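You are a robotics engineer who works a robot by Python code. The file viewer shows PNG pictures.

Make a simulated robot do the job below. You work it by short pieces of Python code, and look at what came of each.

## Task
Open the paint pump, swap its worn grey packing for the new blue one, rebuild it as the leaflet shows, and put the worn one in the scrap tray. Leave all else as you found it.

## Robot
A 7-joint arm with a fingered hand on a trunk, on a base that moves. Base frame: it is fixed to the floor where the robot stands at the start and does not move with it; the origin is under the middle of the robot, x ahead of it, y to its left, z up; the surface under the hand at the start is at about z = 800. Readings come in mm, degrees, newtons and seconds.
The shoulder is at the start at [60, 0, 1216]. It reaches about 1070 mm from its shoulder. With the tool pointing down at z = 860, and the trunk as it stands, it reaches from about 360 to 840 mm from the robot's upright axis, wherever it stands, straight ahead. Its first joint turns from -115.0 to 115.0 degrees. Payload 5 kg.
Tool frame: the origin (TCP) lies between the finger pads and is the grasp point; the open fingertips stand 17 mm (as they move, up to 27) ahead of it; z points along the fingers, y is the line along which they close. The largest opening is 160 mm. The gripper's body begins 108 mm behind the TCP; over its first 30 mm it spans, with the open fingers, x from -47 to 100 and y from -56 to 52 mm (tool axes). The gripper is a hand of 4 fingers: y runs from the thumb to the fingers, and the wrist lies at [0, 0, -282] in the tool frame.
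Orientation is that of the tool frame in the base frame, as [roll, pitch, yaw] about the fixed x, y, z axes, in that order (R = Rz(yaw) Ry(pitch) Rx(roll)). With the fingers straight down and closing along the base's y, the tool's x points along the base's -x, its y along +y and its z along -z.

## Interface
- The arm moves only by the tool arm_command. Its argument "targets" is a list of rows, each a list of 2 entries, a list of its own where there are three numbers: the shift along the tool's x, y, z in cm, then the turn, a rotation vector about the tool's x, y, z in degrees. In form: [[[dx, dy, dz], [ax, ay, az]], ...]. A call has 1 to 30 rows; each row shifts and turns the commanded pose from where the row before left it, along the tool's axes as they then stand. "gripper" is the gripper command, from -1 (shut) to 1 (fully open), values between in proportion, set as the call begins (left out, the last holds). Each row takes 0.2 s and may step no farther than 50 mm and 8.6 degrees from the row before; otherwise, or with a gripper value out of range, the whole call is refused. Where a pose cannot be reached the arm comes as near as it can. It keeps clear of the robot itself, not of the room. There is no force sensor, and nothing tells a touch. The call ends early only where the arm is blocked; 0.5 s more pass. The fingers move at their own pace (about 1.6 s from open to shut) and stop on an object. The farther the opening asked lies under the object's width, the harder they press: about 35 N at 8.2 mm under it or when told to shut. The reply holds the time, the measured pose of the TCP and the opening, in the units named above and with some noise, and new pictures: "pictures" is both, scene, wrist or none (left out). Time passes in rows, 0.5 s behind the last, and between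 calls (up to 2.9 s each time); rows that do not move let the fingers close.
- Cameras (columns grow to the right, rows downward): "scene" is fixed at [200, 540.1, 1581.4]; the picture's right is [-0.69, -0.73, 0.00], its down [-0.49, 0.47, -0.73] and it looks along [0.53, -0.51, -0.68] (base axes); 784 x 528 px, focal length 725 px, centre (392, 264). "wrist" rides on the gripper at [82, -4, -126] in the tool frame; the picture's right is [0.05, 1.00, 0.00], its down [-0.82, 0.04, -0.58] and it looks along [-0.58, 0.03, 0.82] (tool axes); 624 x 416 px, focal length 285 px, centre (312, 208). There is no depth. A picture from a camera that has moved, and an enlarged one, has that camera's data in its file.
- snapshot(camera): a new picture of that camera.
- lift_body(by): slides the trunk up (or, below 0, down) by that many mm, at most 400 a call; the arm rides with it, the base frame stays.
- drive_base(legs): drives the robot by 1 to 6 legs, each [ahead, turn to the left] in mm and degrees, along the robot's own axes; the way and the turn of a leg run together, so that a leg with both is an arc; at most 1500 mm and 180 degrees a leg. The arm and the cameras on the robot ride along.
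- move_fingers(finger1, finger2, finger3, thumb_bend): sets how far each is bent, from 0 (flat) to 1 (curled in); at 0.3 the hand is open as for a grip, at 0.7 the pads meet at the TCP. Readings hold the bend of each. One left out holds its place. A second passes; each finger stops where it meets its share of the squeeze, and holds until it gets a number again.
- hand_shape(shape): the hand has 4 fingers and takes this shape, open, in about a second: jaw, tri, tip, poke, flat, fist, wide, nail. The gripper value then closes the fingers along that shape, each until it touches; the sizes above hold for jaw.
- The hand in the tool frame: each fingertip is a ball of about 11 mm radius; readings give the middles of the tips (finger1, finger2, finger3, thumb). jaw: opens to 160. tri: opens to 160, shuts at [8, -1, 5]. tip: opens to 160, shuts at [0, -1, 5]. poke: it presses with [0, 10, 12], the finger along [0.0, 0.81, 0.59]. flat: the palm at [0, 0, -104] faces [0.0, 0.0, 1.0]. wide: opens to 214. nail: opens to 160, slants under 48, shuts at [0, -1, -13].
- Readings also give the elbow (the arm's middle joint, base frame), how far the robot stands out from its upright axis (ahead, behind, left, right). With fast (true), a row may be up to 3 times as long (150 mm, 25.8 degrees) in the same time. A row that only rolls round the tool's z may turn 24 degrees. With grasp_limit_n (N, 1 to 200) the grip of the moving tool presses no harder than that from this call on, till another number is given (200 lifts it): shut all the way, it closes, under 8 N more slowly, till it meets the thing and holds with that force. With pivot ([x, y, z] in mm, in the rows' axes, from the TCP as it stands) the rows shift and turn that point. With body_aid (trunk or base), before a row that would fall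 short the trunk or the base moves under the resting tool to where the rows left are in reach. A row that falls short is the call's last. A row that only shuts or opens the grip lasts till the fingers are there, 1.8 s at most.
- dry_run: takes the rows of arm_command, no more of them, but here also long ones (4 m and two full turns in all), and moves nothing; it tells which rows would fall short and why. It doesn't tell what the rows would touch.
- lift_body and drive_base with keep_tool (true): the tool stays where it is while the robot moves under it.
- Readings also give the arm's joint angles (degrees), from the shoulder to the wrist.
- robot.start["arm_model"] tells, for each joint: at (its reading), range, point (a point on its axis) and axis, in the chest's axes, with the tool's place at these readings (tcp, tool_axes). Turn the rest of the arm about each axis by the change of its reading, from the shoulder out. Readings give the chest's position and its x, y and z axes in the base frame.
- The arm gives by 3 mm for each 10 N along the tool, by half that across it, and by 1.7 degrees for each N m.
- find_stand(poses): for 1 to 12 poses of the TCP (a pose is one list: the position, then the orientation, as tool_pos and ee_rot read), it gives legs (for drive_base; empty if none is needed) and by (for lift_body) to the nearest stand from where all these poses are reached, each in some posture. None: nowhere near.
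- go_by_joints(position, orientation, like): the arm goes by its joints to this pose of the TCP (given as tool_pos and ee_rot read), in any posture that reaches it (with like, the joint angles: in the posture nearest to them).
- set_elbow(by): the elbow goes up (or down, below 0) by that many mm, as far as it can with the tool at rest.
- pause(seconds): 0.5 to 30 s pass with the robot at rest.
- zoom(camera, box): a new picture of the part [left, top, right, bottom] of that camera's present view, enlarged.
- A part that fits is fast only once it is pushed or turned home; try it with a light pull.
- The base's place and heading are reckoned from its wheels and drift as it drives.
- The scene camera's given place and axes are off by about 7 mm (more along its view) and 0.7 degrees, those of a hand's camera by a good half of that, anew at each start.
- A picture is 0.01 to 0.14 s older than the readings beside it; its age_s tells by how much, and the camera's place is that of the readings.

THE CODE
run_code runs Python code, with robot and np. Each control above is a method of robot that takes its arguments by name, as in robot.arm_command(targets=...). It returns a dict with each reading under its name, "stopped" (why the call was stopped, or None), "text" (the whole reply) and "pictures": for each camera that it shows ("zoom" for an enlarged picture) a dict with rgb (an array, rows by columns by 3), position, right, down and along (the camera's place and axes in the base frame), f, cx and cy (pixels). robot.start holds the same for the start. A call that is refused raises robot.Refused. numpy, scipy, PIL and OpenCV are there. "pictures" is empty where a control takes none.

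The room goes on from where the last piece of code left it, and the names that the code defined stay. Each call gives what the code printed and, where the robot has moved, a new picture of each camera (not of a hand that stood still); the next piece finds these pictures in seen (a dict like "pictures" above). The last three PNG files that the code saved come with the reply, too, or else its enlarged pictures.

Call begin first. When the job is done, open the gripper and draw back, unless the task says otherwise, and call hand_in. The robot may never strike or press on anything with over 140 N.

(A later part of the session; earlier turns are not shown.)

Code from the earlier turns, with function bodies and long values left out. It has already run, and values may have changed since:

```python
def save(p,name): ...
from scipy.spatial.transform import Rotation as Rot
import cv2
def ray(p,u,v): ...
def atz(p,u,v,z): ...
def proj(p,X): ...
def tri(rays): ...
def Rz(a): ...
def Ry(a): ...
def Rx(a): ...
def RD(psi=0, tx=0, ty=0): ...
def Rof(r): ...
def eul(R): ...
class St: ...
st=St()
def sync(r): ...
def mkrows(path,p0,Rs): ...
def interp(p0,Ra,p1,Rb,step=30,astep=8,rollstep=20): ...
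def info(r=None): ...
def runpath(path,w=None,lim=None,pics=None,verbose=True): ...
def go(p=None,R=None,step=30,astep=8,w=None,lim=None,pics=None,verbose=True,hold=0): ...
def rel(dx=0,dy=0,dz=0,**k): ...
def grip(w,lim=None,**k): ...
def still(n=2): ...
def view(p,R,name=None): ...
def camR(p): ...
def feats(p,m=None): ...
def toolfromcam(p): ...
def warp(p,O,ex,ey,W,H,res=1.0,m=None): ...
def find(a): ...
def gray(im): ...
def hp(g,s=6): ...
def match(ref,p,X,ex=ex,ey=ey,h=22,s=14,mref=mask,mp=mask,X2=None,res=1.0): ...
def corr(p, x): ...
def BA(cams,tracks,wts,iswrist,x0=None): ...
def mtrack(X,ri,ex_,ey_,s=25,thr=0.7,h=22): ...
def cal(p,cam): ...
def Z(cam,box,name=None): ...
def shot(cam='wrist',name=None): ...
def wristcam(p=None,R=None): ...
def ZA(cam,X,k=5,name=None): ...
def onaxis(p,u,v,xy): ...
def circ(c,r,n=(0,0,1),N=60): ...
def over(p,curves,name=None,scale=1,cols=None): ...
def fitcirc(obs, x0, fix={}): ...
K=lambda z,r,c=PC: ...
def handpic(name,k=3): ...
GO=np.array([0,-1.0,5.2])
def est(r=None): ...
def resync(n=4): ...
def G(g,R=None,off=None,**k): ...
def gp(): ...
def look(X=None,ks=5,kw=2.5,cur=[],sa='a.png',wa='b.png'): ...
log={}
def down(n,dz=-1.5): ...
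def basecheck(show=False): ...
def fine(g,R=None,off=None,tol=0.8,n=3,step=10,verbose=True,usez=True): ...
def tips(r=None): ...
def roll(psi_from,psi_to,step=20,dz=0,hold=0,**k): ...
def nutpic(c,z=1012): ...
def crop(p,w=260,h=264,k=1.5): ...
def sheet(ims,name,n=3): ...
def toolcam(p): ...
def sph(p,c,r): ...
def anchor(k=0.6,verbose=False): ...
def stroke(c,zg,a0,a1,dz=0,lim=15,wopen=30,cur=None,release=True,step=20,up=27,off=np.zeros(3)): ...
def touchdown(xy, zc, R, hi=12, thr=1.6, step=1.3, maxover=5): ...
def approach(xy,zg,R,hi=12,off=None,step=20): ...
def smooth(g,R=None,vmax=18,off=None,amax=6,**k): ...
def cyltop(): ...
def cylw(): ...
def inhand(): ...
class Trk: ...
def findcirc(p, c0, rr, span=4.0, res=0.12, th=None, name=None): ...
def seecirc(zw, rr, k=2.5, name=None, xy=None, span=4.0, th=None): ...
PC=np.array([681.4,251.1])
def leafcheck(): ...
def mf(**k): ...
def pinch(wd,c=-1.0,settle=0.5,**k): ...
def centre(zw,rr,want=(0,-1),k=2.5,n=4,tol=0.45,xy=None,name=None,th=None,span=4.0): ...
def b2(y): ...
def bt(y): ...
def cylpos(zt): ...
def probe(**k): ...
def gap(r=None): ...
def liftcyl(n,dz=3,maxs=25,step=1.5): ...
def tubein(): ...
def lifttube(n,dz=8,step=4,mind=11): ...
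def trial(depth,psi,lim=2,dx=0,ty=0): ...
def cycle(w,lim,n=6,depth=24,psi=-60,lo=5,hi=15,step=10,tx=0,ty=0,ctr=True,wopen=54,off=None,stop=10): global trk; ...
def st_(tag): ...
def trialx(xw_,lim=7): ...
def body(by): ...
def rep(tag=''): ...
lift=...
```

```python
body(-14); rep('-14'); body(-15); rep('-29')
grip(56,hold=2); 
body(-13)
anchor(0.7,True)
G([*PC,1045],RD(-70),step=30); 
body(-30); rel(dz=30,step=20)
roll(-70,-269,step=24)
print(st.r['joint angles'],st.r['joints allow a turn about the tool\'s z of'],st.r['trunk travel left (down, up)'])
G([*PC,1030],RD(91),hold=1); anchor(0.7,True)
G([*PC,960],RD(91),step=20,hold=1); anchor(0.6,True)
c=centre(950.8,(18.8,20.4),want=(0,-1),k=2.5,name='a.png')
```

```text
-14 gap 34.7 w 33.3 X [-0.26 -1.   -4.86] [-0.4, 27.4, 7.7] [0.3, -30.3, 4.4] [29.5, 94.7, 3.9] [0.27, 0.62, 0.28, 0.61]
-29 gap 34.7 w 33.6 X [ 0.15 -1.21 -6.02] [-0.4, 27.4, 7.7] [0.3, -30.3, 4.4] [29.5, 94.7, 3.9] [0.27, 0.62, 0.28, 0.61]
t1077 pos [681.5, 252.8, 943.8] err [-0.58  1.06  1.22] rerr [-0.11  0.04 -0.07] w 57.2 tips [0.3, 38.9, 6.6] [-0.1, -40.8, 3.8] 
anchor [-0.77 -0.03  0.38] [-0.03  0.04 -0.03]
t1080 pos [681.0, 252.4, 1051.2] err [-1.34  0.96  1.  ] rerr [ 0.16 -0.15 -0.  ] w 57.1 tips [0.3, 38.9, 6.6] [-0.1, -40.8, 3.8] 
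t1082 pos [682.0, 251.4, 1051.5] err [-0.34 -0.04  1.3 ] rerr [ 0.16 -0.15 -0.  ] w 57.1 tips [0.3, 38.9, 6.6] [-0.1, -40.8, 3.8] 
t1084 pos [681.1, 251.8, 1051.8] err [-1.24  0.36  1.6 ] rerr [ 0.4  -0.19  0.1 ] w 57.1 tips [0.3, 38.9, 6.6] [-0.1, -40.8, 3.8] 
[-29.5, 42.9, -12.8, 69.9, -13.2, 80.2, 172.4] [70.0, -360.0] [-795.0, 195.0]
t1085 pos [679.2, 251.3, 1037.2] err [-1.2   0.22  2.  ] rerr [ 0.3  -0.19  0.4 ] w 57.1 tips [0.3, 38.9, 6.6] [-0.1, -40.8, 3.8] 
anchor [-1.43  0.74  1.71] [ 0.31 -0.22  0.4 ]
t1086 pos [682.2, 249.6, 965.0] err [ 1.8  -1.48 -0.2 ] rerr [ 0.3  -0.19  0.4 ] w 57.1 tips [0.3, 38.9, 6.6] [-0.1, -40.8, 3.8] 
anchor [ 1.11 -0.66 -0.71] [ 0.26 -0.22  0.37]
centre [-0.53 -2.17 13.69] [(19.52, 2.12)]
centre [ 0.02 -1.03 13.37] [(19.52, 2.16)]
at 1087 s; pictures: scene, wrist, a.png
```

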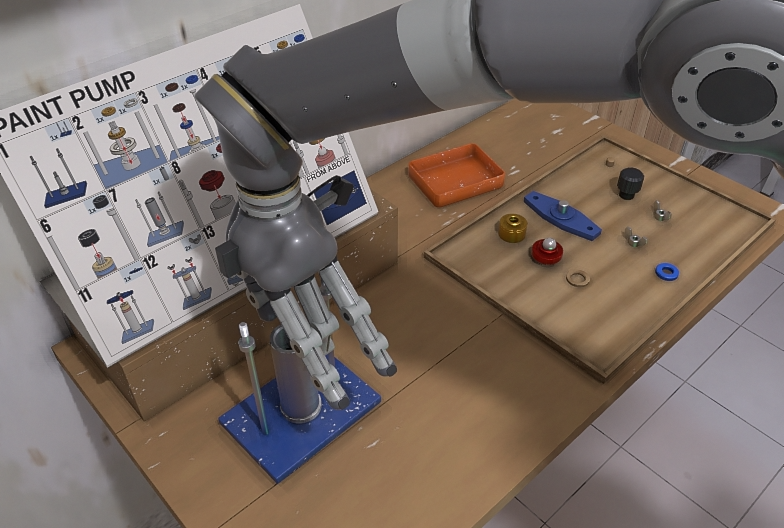

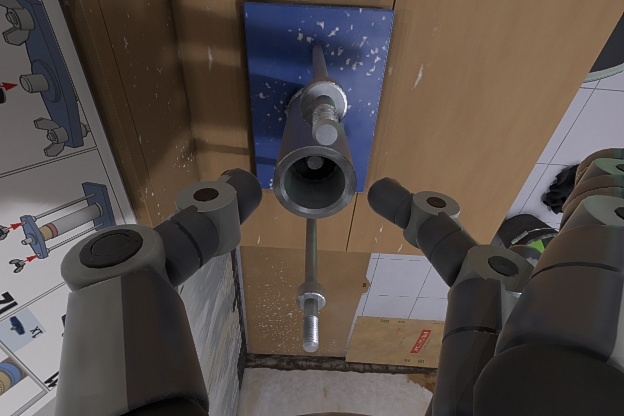

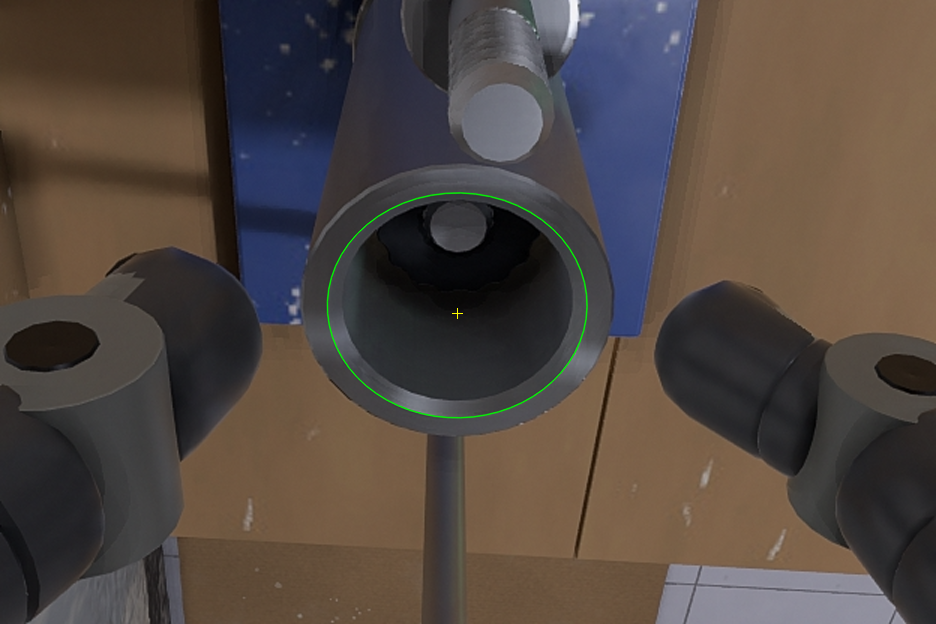

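```python
rel(dz=-25,step=10,hold=1); anchor(0.5,True)
rel(dz=-(gp()[2]-920),step=8,hold=1); anchor(0.5,True)
rel(dz=-(gp()[2]-911),step=4,hold=1); anchor(0.4,True)
c=centre(950.8,(18.8,20.4),want=(0,-1),k=2.0,name='a.png')
print(gp()); b=ZA('scene',[*PC,960],3,'b.png')
```

```text
t1088 pos [682.2, 250.3, 939.7] err [ 0.21 -0.84 -0.08] rerr [-0.18  0.17 -0.31] w 57.1 tips [0.3, 38.9, 6.6] [-0.1, -40.8, 3.8] 
anchor [-0.13 -0.45 -0.47] [-0.1   0.21 -0.33]
t1089 pos [683.2, 251.1, 925.3] err [1.27 0.19 0.1 ] rerr [-0.15  0.01 -0.23] w 57.1 tips [0.3, 38.9, 6.6] [-0.1, -40.8, 3.8] 
anchor [ 0.72  0.04 -0.52] [-0.09  0.08 -0.26]
t1090 pos [683.0, 252.1, 917.0] err [0.71 1.17 0.8 ] rerr [-0.13 -0.01 -0.16] w 57.1 tips [0.3, 38.9, 6.6] [-0.1, -40.8, 3.8] 
anchor [0.29 1.08 0.07] [-0.11  0.07 -0.17]
centre [  1.97   2.63 -34.53] [(20.24, 1.47)]
centre [  1.58  -1.49 -35.39] [(20.12, 1.3)]
centre [ -0.4   -1.19 -35.01] [(20.24, 1.24)]
[680.93 248.49 911.03]
at 1091 s; pictures: scene, wrist, a.png, b.png
```

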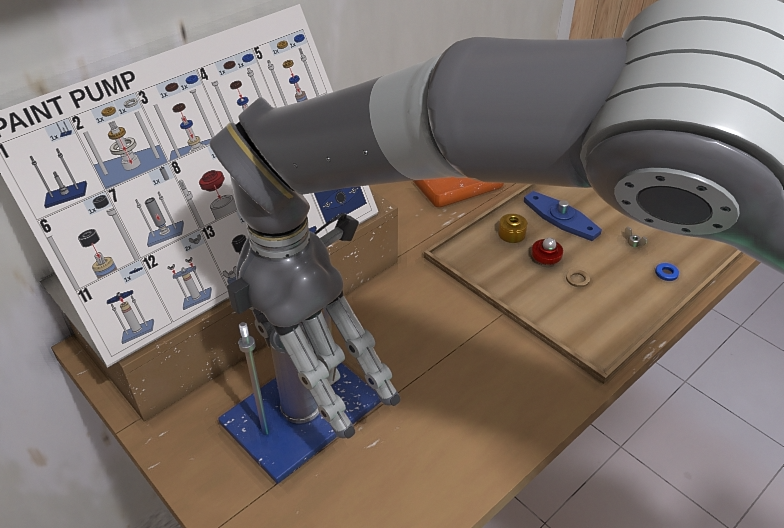

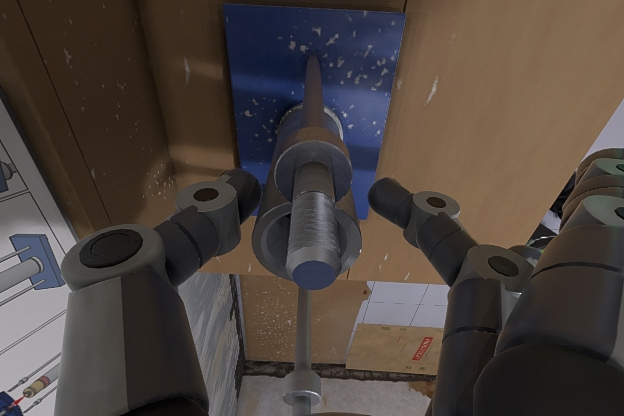

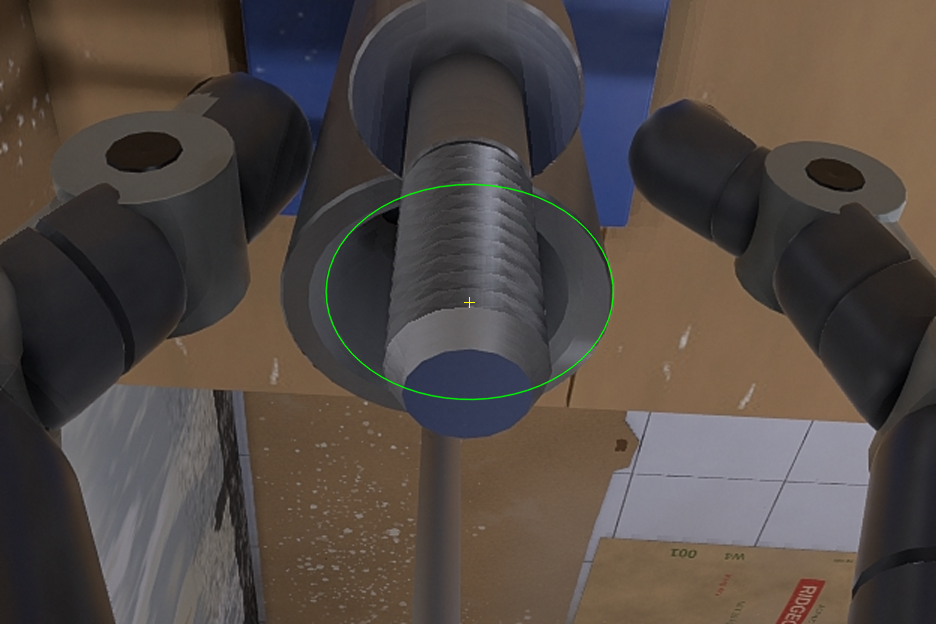

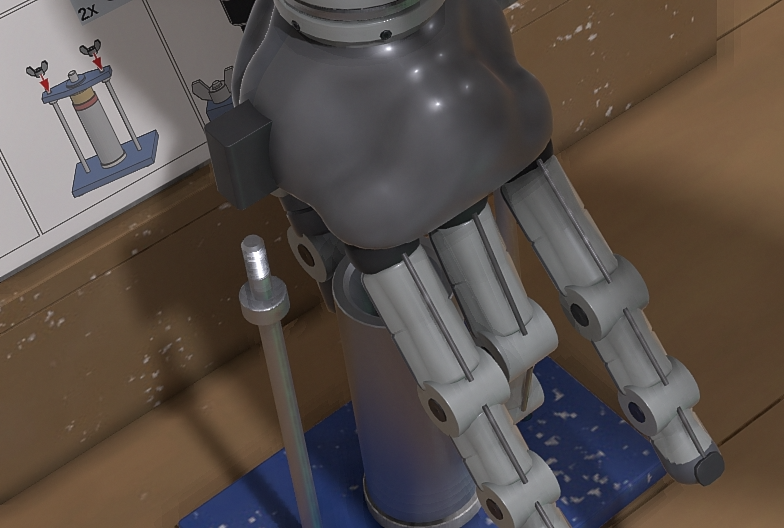

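```python
G([*PC,911],RD(91),step=2,hold=1); anchor(0.5,True); G([*PC,911],RD(91),step=2,hold=1)
TH=np.r_[np.arange(48,133,3.),np.arange(228,313,3.)]
c,pk,q,Q=seecirc(950.8,(19.2,19.9),2.0,name='a.png',th=TH,span=2.5); print(c,pk,q+Q@GO,q+Q@c)
```

```text
t1092 pos [679.8, 252.2, 915.9] err [-0.6   1.12 -0.3 ] rerr [-0.1 -0.  -0.2] w 57.1 tips [0.3, 38.9, 6.6] [-0.1, -40.8, 3.8] 
anchor [-1.46  0.92  0.14] [-0.06  0.07 -0.21]
t1093 pos [680.9, 251.7, 917.5] err [0.5  0.62 1.3 ] rerr [-0.   0.1  0.3] w 57.1 tips [0.3, 38.9, 6.6] [-0.1, -40.8, 3.8] 
[  1.11   1.47 -33.26] [(19.56, 1.66)] [681.11 251.3  912.34] [678.76 250.12 950.81]
at 1093 s; pictures: scene, wrist, a.png
```

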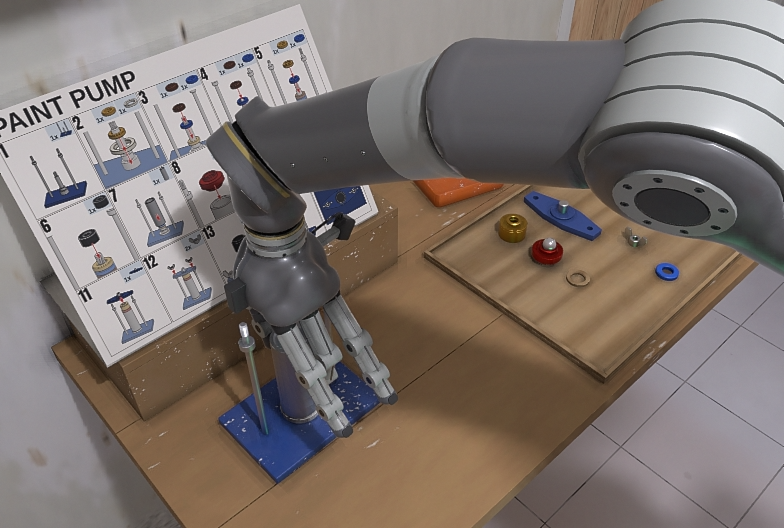

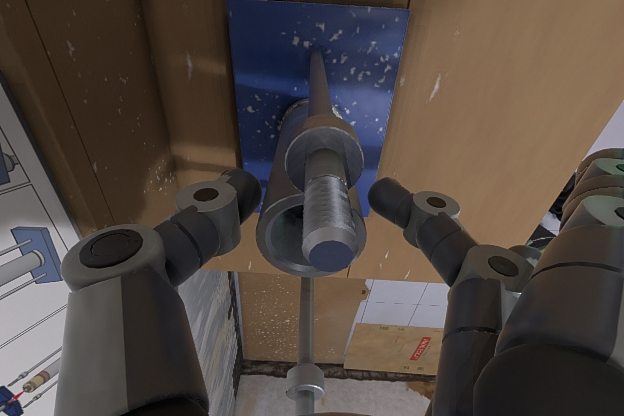

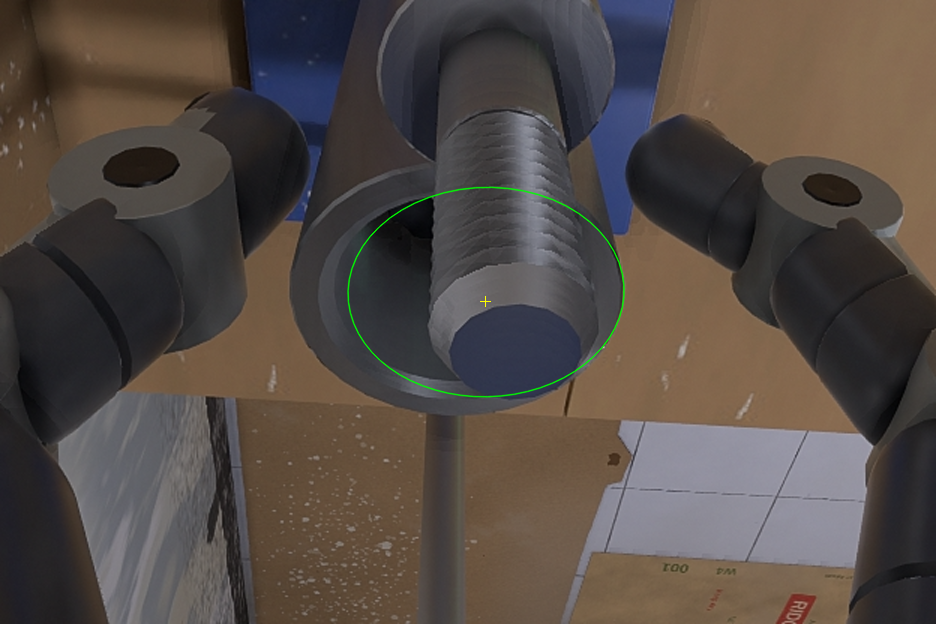

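```python
c=centre(950.3,(23.0,24.0),want=(0,-1),k=2.0,name='a.png',th=TH,span=3,tol=0.5)
q,Q=est(); print(q+Q@GO,q+Q@c, Rot.from_matrix(Q@RD(91).T).as_rotvec(degrees=True))
```

```text
centre [  0.43  -2.7  -32.76] [(23.24, 1.72), (23.72, 3.08)]
centre [  0.47  -1.75 -33.77] [(23.12, 1.81), (23.6, 2.76)]
centre [ -0.47  -0.46 -33.53] [(23.6, 2.35)]
centre [ -0.32  -0.35 -33.73] [(23.12, 1.36), (23.72, 2.31)]
[683.97 250.19 911.37] [683.39 250.49 950.3 ] [0.01 0.12 0.33]
at 1094 s; pictures: scene, wrist, a.png
```

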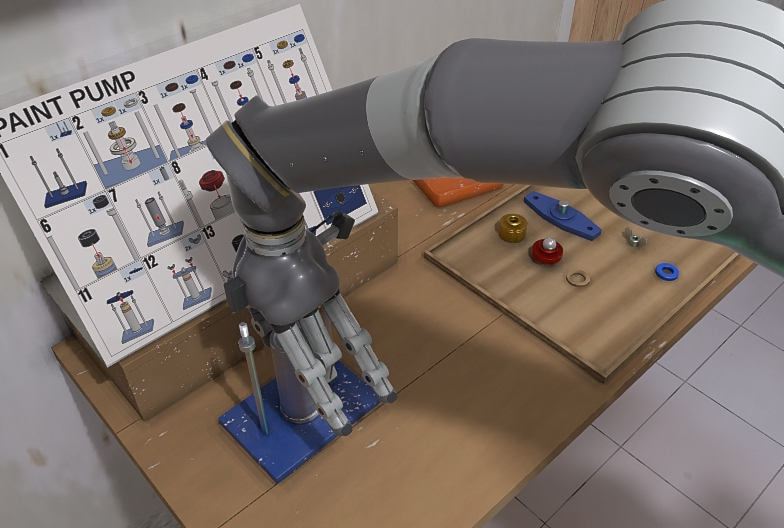

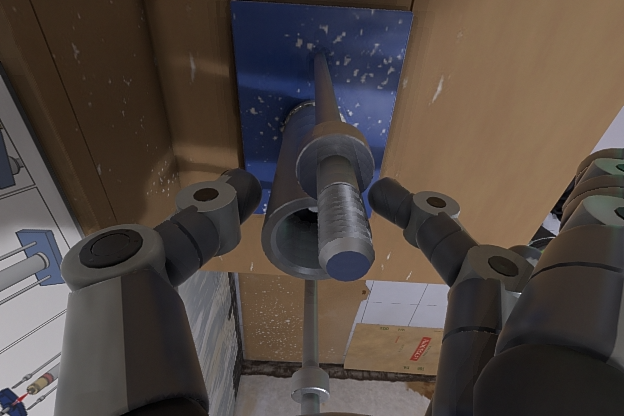

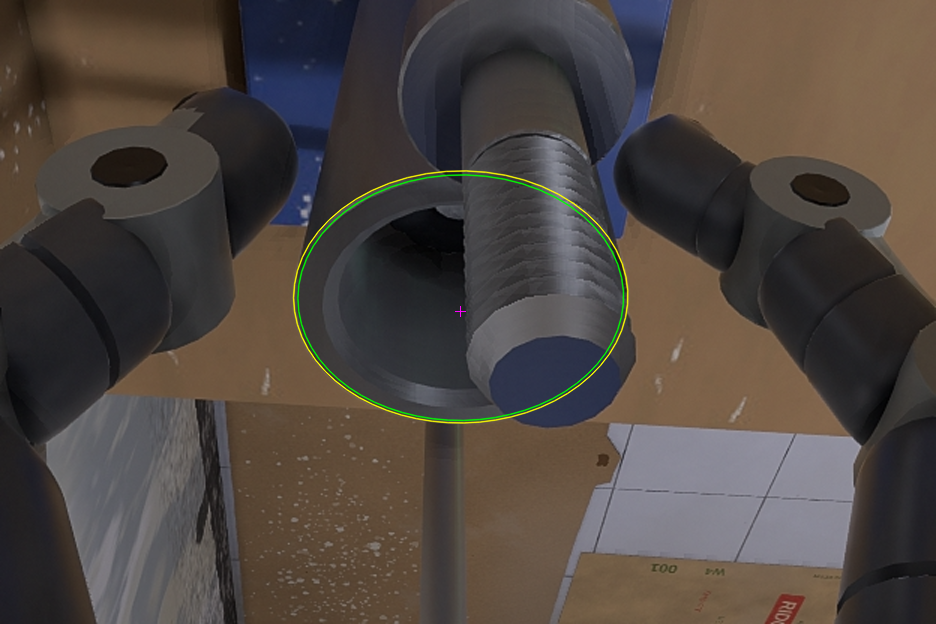

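```python
go(st.p+st.R@np.array([0,0.4,0]),hold=1,verbose=False)
grip(0,lim=14,hold=8); print(gap())
t0=st.r['time']; body(60); print(st.r['time']-t0)
st.zt=-30; rep('60')
b=ZA('scene',[*PC,930],3,'b.png')
```

```text
t1098 pos [682.1, 250.8, 917.4] err [0.57 0.05 1.2 ] rerr [-0.   0.2  0.3] w 42.8 tips [-0.1, 30.9, 5.8] [-0.1, -34.1, 4.8] 
42.0
1.2999999999999545
60 gap 35.2 w 36.0 X [ 11.31  -5.5  -35.3 ] [0.4, 26.9, 6.1] [0.0, -31.3, 3.5] [30.0, 94.8, 4.6] [0.27, 0.62, 0.27, 0.6]
at 1099 s; pictures: scene, wrist, b.png
```

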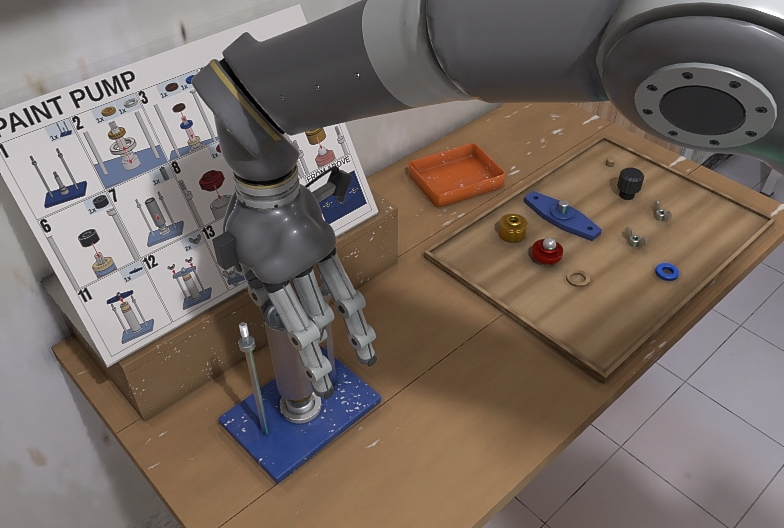

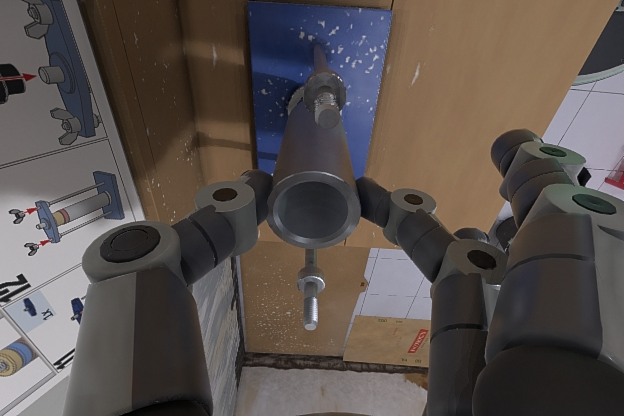

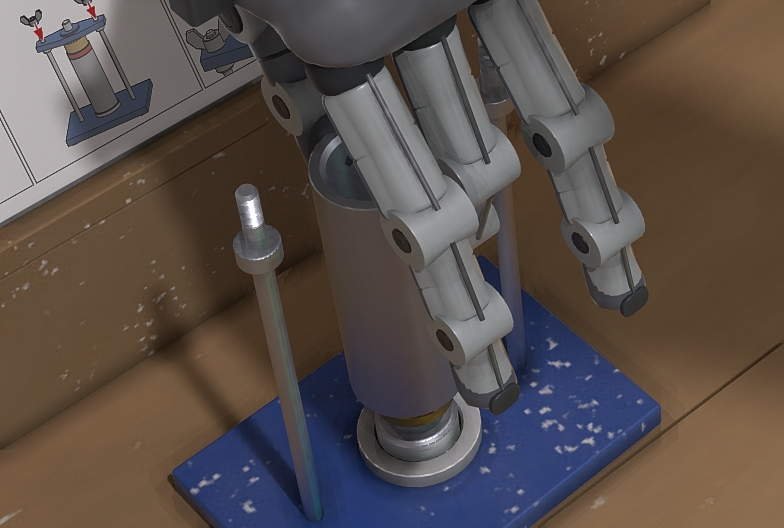

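```python
st.zt=-12; rep('now'); rep('now')
tot=60
for i in range(12):
    z0=st.zt; body(3); tot+=3; X,w=tubein(); print(tot,gap(),X,'tube lift %.1f'%(st.r['tool_pos'][2]-X[2]-950.8))
    if st.zt>-6.5: break
b=ZA('scene',[*PC,880],5,'b.png')
```

```text
now gap 35.2 w 36.0 X [ -1.06  -1.89 -12.4 ] [0.4, 26.9, 6.1] [0.0, -31.3, 3.5] [30.0, 94.8, 4.6] [0.27, 0.62, 0.27, 0.6]
now gap 35.2 w 36.0 X [ -1.27  -1.93 -12.11] [0.4, 26.9, 6.1] [0.0, -31.3, 3.5] [30.0, 94.8, 4.6] [0.27, 0.62, 0.27, 0.6]
63 3.5 [  2.71  -0.07 -19.63] tube lift 50.3
66 -6.8 [ 11.04  -4.83 -26.08] tube lift 57.2
69 -6.8 [-13.81   7.15 -17.89] tube lift 52.6
72 -6.8 [  9.95  -4.99 -23.86] tube lift 60.8
75 -6.8 [  6.89  -1.89 -24.23] tube lift 65.5
78 -6.8 [  2.58  -4.63 -18.02] tube lift 62.6
81 -6.8 [  9.22  -4.87 -22.8 ] tube lift 69.1
84 -6.8 [ 12.12  -6.9  -30.15] tube lift 81.7
87 -6.8 [ -7.13   6.49 -27.5 ] tube lift 80.9
90 -6.8 [ -4.17   5.59 -30.74] tube lift 86.9
93 -6.8 [ -8.22   6.29 -26.23] tube lift 85.6
96 -6.8 [ -5.38   5.97 -27.77] tube lift 89.1
at 1109 s; pictures: scene, wrist, b.png
```

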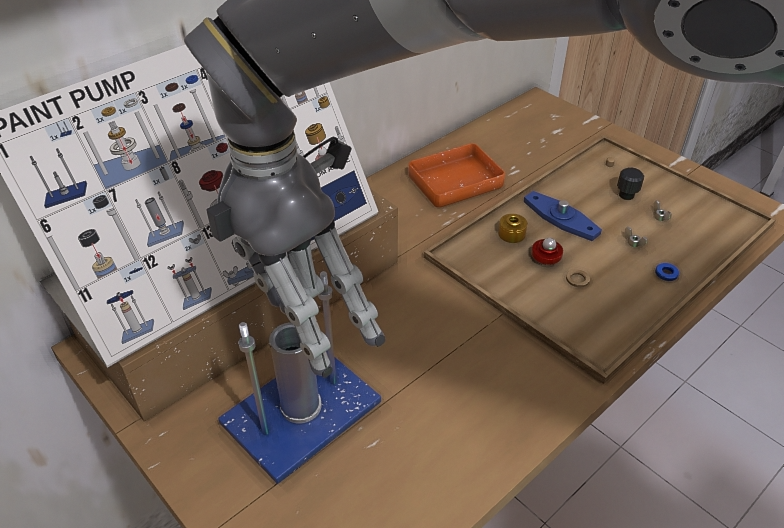

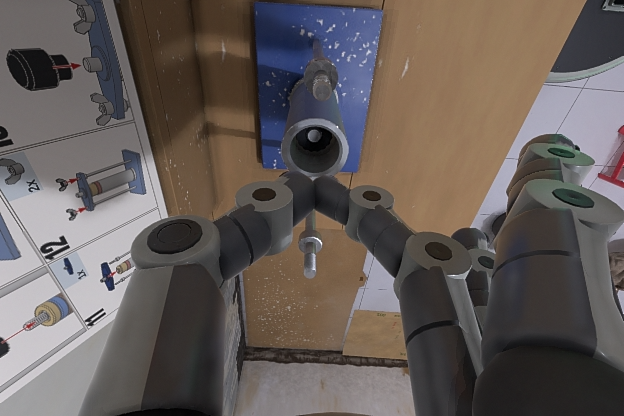

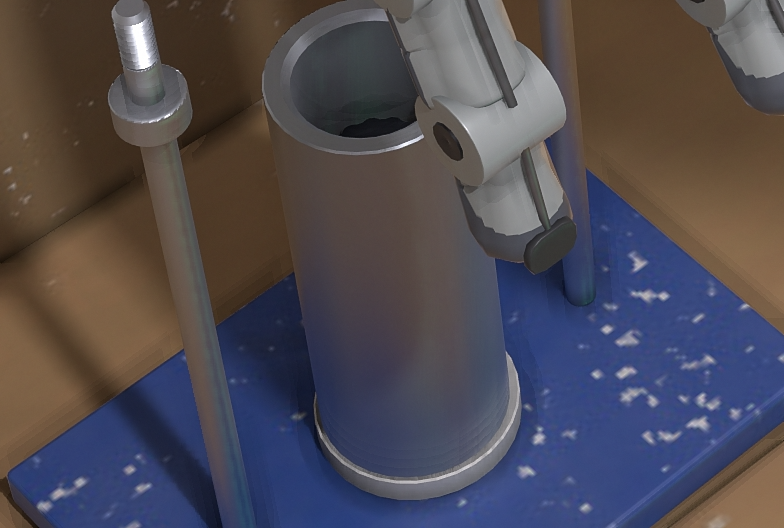

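```python
def tubez(zr=(-50,45),xr=3.0,yr=2.5,name=None,w=None):
    w=w or Z('wrist',[222,110,402,300]); wt=toolcam(w)
    f=cv2.GaussianBlur(w['rgb'].astype(np.float32),(0,0),1.2)
    gx=cv2.Sobel(f,cv2.CV_32F,1,0)/8; gy=cv2.Sobel(f,cv2.CV_32F,0,1)/8
    t=np.radians(np.arange(0,360,6.)); u3=np.c_[np.cos(t),np.sin(t),0*t]
    def pr(P):
        d=P-wt['position']; a=d@wt['along']; return np.stack([wt['cx']+wt['f']*(d@wt['right'])/a, wt['cy']+wt['f']*(d@wt['down'])/a],-1)
    def score(C):
        s=0
        for r,dz in ((19.53,0),(23.65,0.4)):
            P=C[:,None,:]+u3[None]*r+[0,0,dz]; uv=pr(P); n=pr(P+u3[None]*0.3)-uv; tn=np.roll(uv,-1,1)-np.roll(uv,1,1); n=np.stack([tn[...,1],-tn[...,0]],-1); n/=np.linalg.norm(n,axis=-1,keepdims=True)
            U=uv[...,0].astype(np.float32);V=uv[...,1].astype(np.float32)
            out=[]
            for i in range(0,len(U),30000):
                a=cv2.remap(gx,U[i:i+30000],V[i:i+30000],cv2.INTER_LINEAR); b=cv2.remap(gy,U[i:i+30000],V[i:i+30000],cv2.INTER_LINEAR); nn=n[i:i+30000]
                gr=np.linalg.norm(a*nn[...,:1]+b*nn[...,1:],axis=-1); gt=np.linalg.norm(-a*nn[...,1:]+b*nn[...,:1],axis=-1)
                out.append(np.sqrt(np.clip(gr-gt,0,10)).mean(1))
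            s=s+np.concatenate(out)
        return s
    C=np.stack(np.meshgrid(np.arange(-xr,xr+.01,0.5),np.arange(-1-yr,-1+yr+.01,0.4),np.arange(zr[0],zr[1],0.7)),-1).reshape(-1,3)
    c=C[score(C).argmax()]
    C=c+np.stack(np.meshgrid(np.arange(-.8,.81,0.1),np.arange(-.4,.41,0.1),np.arange(-1.2,1.21,0.15)),-1).reshape(-1,3)
    s=score(C); c=C[s.argmax()]
    if name: over(wt,[circ(c,19.53),circ(c+[0,0,.4],23.65)],name,1.2)
    return c,round(float(s.max()),2)
def rep(tag='',**k):
    c,s=tubez(**k); f=st.r['fingertips']; print(tag,'gap',gap(),'w',st.r['width'],'X',c,s,'depth %.1f lift %.1f'%(5.2-c[2],st.r['tool_pos'][2]-c[2]-950.8),f[1],f[3]); return c
grip(57,lim=200,hold=5); body(-96+25)
anchor(0.7,True); roll(91,106,step=15); G([682.8,250.7,940],RD(106),hold=1); anchor(0.6,True)
G([682.8,250.7,911],RD(106),step=8,hold=1); anchor(0.5,True)
c=rep('open',name='a.png')
```

```text
t1111 pos [682.5, 252.0, 1012.6] err [0.97 1.25 0.4 ] rerr [-0.   0.1  0.3] w 56.7 tips [0.0, 38.9, 5.7] [-0.1, -41.3, 3.8] 
anchor [0.55 0.47 0.81] [-0.03  0.    0.29]
t1113 pos [684.0, 251.8, 940.7] err [ 2.09  0.72 -1.06] rerr [-0.03  0.1   0.1 ] w 56.7 tips [0.0, 38.9, 5.7] [-0.1, -41.3, 3.8] 
t1114 pos [682.0, 249.9, 945.7] err [ 0.16 -0.52  0.5 ] rerr [-0.03  0.1   0.1 ] w 56.7 tips [0.0, 38.9, 5.7] [-0.1, -41.3, 3.8] 
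anchor [-0.47 -0.81 -0.22] [-0.11  0.06  0.12]
t1115 pos [682.6, 251.8, 915.5] err [ 0.76  1.38 -0.7 ] rerr [-0.03  0.1   0.  ] w 56.4 tips [0.0, 38.9, 5.7] [-0.1, -41.3, 3.8] 
anchor [0.56 0.65 0.01] [-0.09  0.07  0.03]
open gap 57.2 w 56.4 X [ -2.6   -0.5  -32.95] 5.13 depth 38.1 lift -2.4 [0.0, 38.9, 5.7] [-0.1, -41.3, 3.8]
at 1115 s; pictures: scene, wrist, a.png
```

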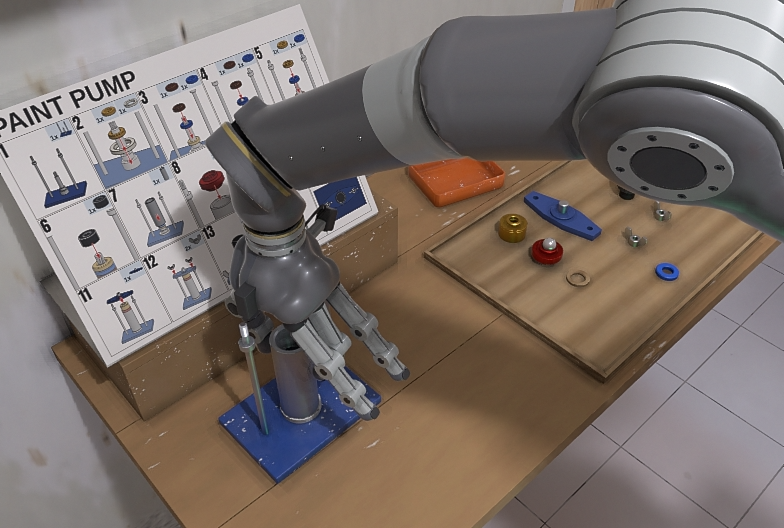

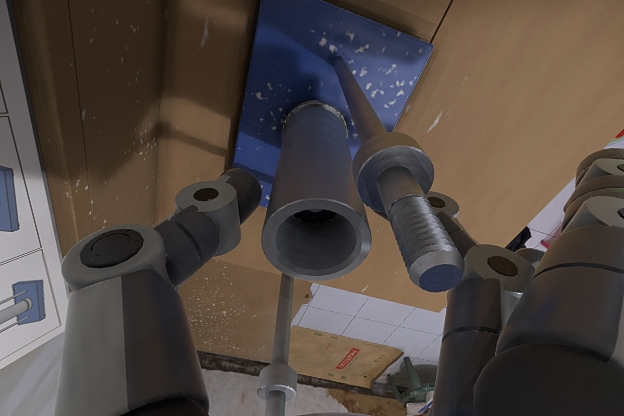

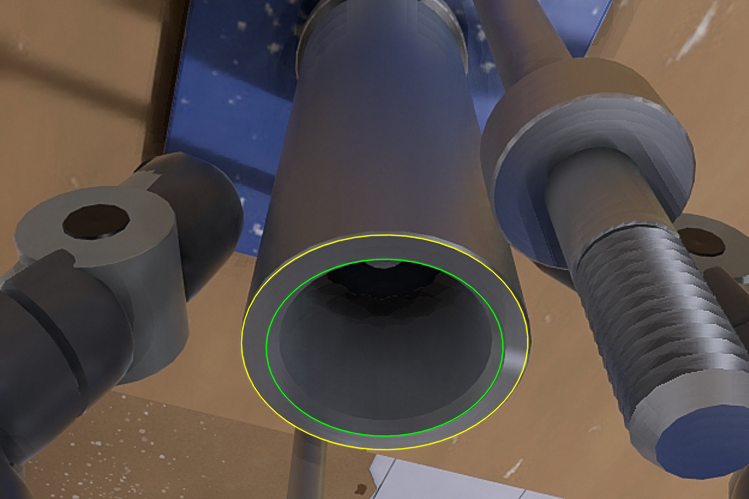

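```python
pinch(48,c=-0.6); pinch(39,c=-0.6)
c=rep('closed'); tot=0
for i in range(8):
    z0=c[2]; body(8); tot+=8; c=rep('%d'%tot)
    if c[2]>-8 or c[2]-z0>7.5: break
b=ZA('scene',[*PC,880],4,'b.png')
```

```text
pinch 48.0 gap 49.4 mid -0.4 [0.0, 35.3, 6.2] [-0.6, -37.1, 4.5]
pinch 39.0 gap 42.7 mid 0.9 [-0.4, 33.2, 7.4] [0.1, -32.5, 4.9]
closed gap 42.7 w 147.0 X [ -2.9  -0.2 -32.2] 4.95 depth 37.4 lift -1.2 [-0.4, 33.2, 7.4] [0.1, -32.5, 4.9]
8 gap 42.7 w 147.0 X [ -2.9   0.2 -31.8] 5.11 depth 37.0 lift 4.9 [-0.4, 33.2, 7.4] [0.1, -32.5, 4.9]
16 gap 42.7 w 147.0 X [ -2.9    0.2  -31.95] 5.12 depth 37.1 lift 13.5 [-0.4, 33.2, 7.4] [0.1, -32.5, 4.9]
24 gap 42.7 w 147.0 X [ -3.    0.1 -31.8] 5.07 depth 37.0 lift 19.9 [-0.4, 33.2, 7.4] [0.1, -32.5, 4.9]
32 gap 42.9 w 147.0 X [-2.9   0.8  -0.75] 5.19 depth 5.9 lift -0.4 [0.2, 32.9, 6.6] [0.6, -33.0, 4.1]
at 1122 s; pictures: scene, wrist, b.png
```

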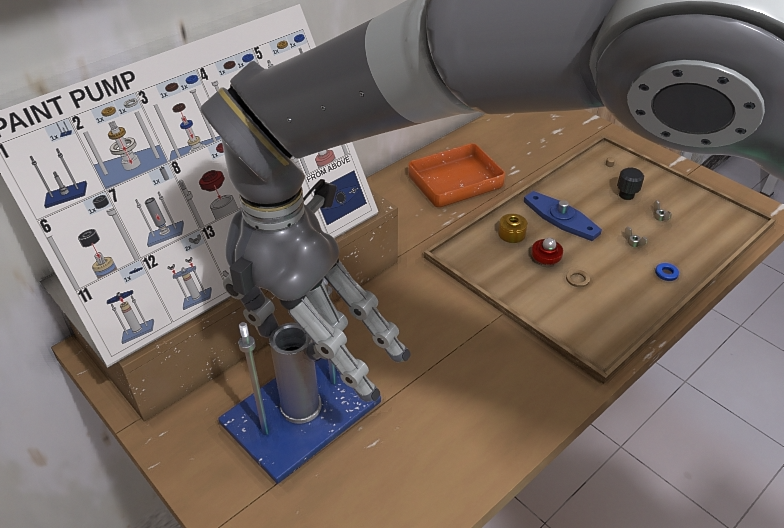

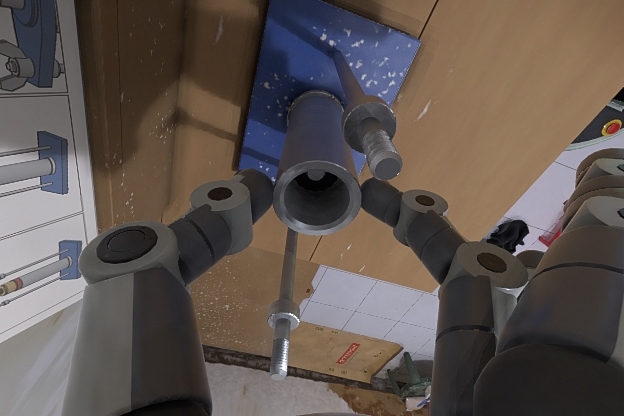

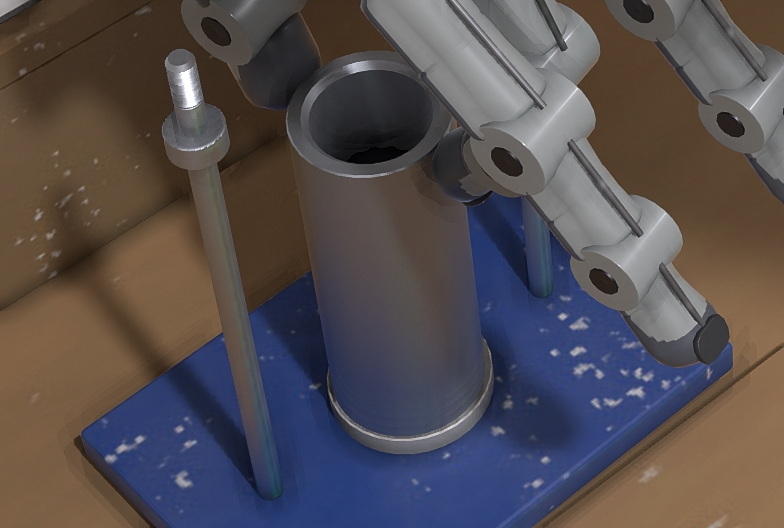

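```python
pinch(56,c=-0.3); body(-32); c=rep('open')
pinch(48,c=-0.3); pinch(31,c=-0.3); c=rep('closed'); 
FB=[255,375,345,435]
pics=[Z('scene',FB)]; tot=0
for by in [9,9]+[2]*12:
    z0=c[2]; body(by); tot+=by; c=rep('%d'%tot); pics.append(Z('scene',FB))
    if c[2]>-10 or c[2]-z0>2.5: break
```

```text
pinch 56.0 gap 58.8 mid 0.5 [0.3, 40.9, 6.4] [0.1, -40.9, 4.1]
open gap 58.8 w 154.5 X [ -2.8   -0.2  -32.35] 5.04 depth 37.5 lift -0.1 [0.3, 40.9, 6.4] [0.1, -40.9, 4.1]
pinch 48.0 gap 50.7 mid 0.4 [-0.5, 36.7, 6.4] [0.8, -37.0, 4.3]
pinch 31.0 gap 38.0 mid 0.1 [0.3, 30.1, 7.0] [-0.2, -30.9, 3.8]
closed gap 38.0 w 144.6 X [ -3.7  -3.  -40.3] 3.1 depth 45.5 lift 9.9 [0.3, 30.1, 7.0] [-0.2, -30.9, 3.8]
9 gap 38.0 w 145.1 X [ -3.2  -3.2 -32.5] 3.41 depth 37.7 lift 9.3 [0.3, 30.1, 7.0] [-0.2, -30.9, 3.8]
at 1133 s; pictures: scene, wrist, 1805_zoom.png, 1807_zoom.png, 1808_zoom.png
```

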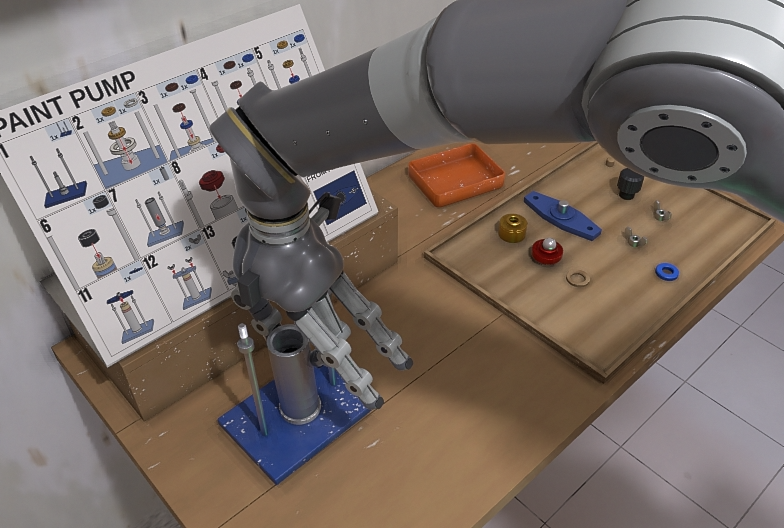

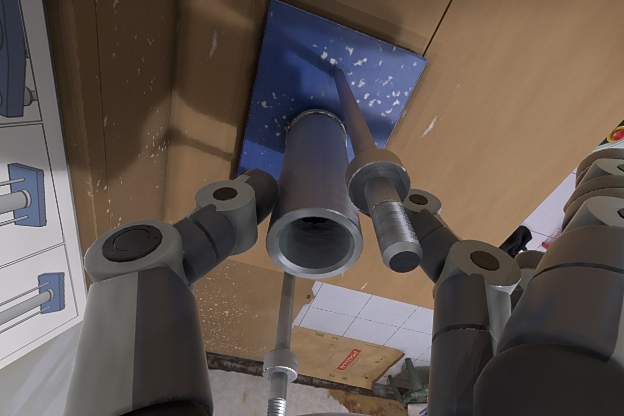

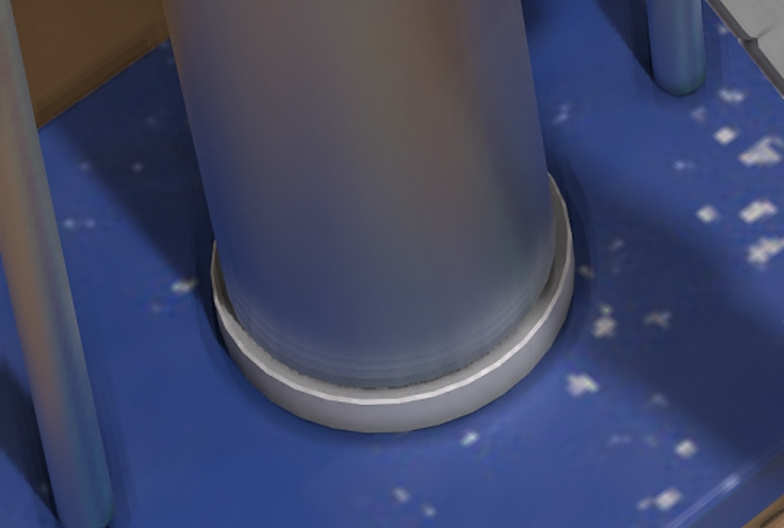

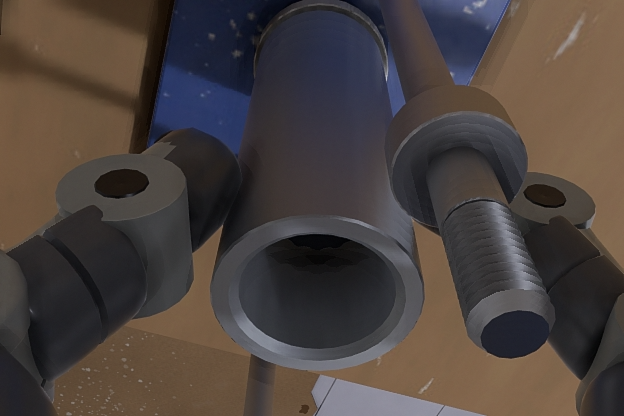

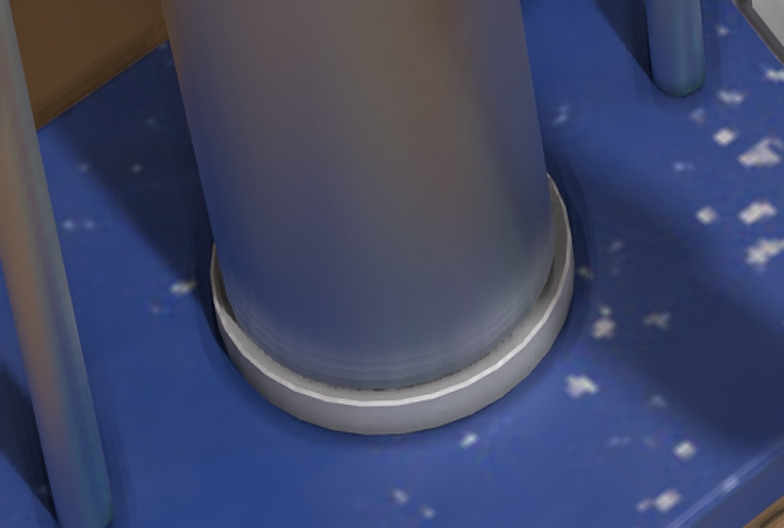

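```python
c,s=tubez(zr=(-45,-10),xr=16,yr=3,name='a.png'); print(c,s,st.r['fingertips'],st.r['tool_pos'],st.p,st.r['ee_rot'])
basecheck(True)
```

```text
[-13.9   -0.6  -22.05] 5.52 [[30.1, 124.5, -15.3], [0.3, 30.1, 7.0], [-29.8, 122.9, -13.5], [-0.2, -30.9, 3.8]] [684.4, 243.6, 927.6] [682.12 250.75 925.21] [-179.6, -0.4, -74.0]
base shift [[-0.94, 2.11], [-0.76, 2.2], [-0.65, 1.97]]
at 1139 s; pictures: a.png, c.png
```

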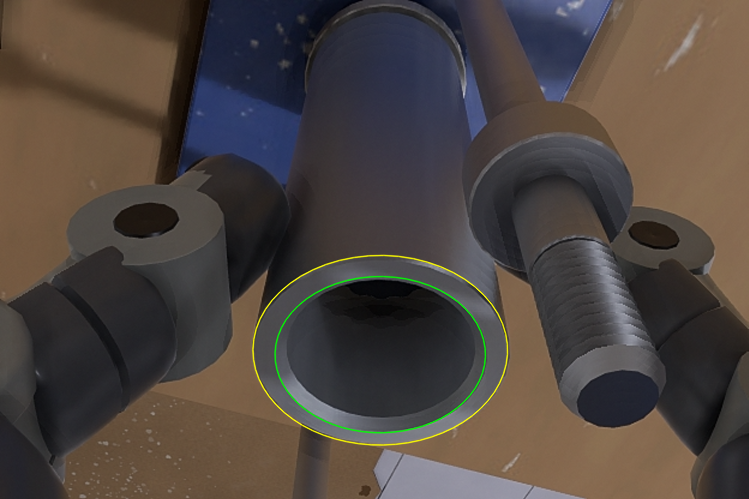

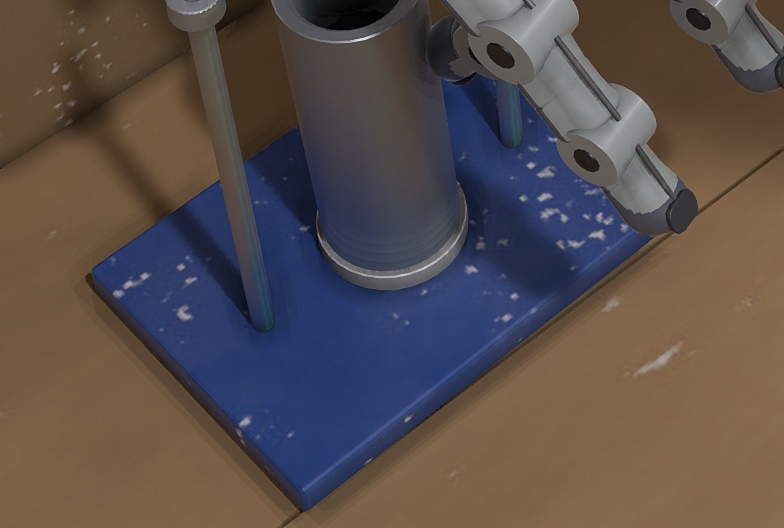

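```python
ims=[]
for i in range(4):
    w=Z('wrist',[262,205,366,285]); ims.append(w['rgb'].astype(float)); 
    st.r=robot.pause(seconds=0.5); print(st.r['tool_pos'],st.r['fingertips'][1],st.r['fingertips'][3])
d=[np.clip(128+4*(cv2.GaussianBlur(ims[i+1],(0,0),1.5)-cv2.GaussianBlur(ims[i],(0,0),1.5)),0,255).astype(np.uint8) for i in range(3)]
sheet([ims[0].astype(np.uint8)]+d,'a.png',n=2)
```

```text
[684.5, 243.7, 928.0] [0.3, 30.1, 7.0] [-0.2, -30.9, 3.8]
[684.5, 243.7, 928.1] [0.3, 30.1, 7.0] [-0.2, -30.9, 3.8]
[684.4, 243.7, 928.0] [0.3, 30.1, 7.0] [-0.2, -30.9, 3.8]
[684.5, 243.7, 928.0] [0.3, 30.1, 7.0] [-0.2, -30.9, 3.8]
at 1146 s; pictures: scene, wrist, a.png
```

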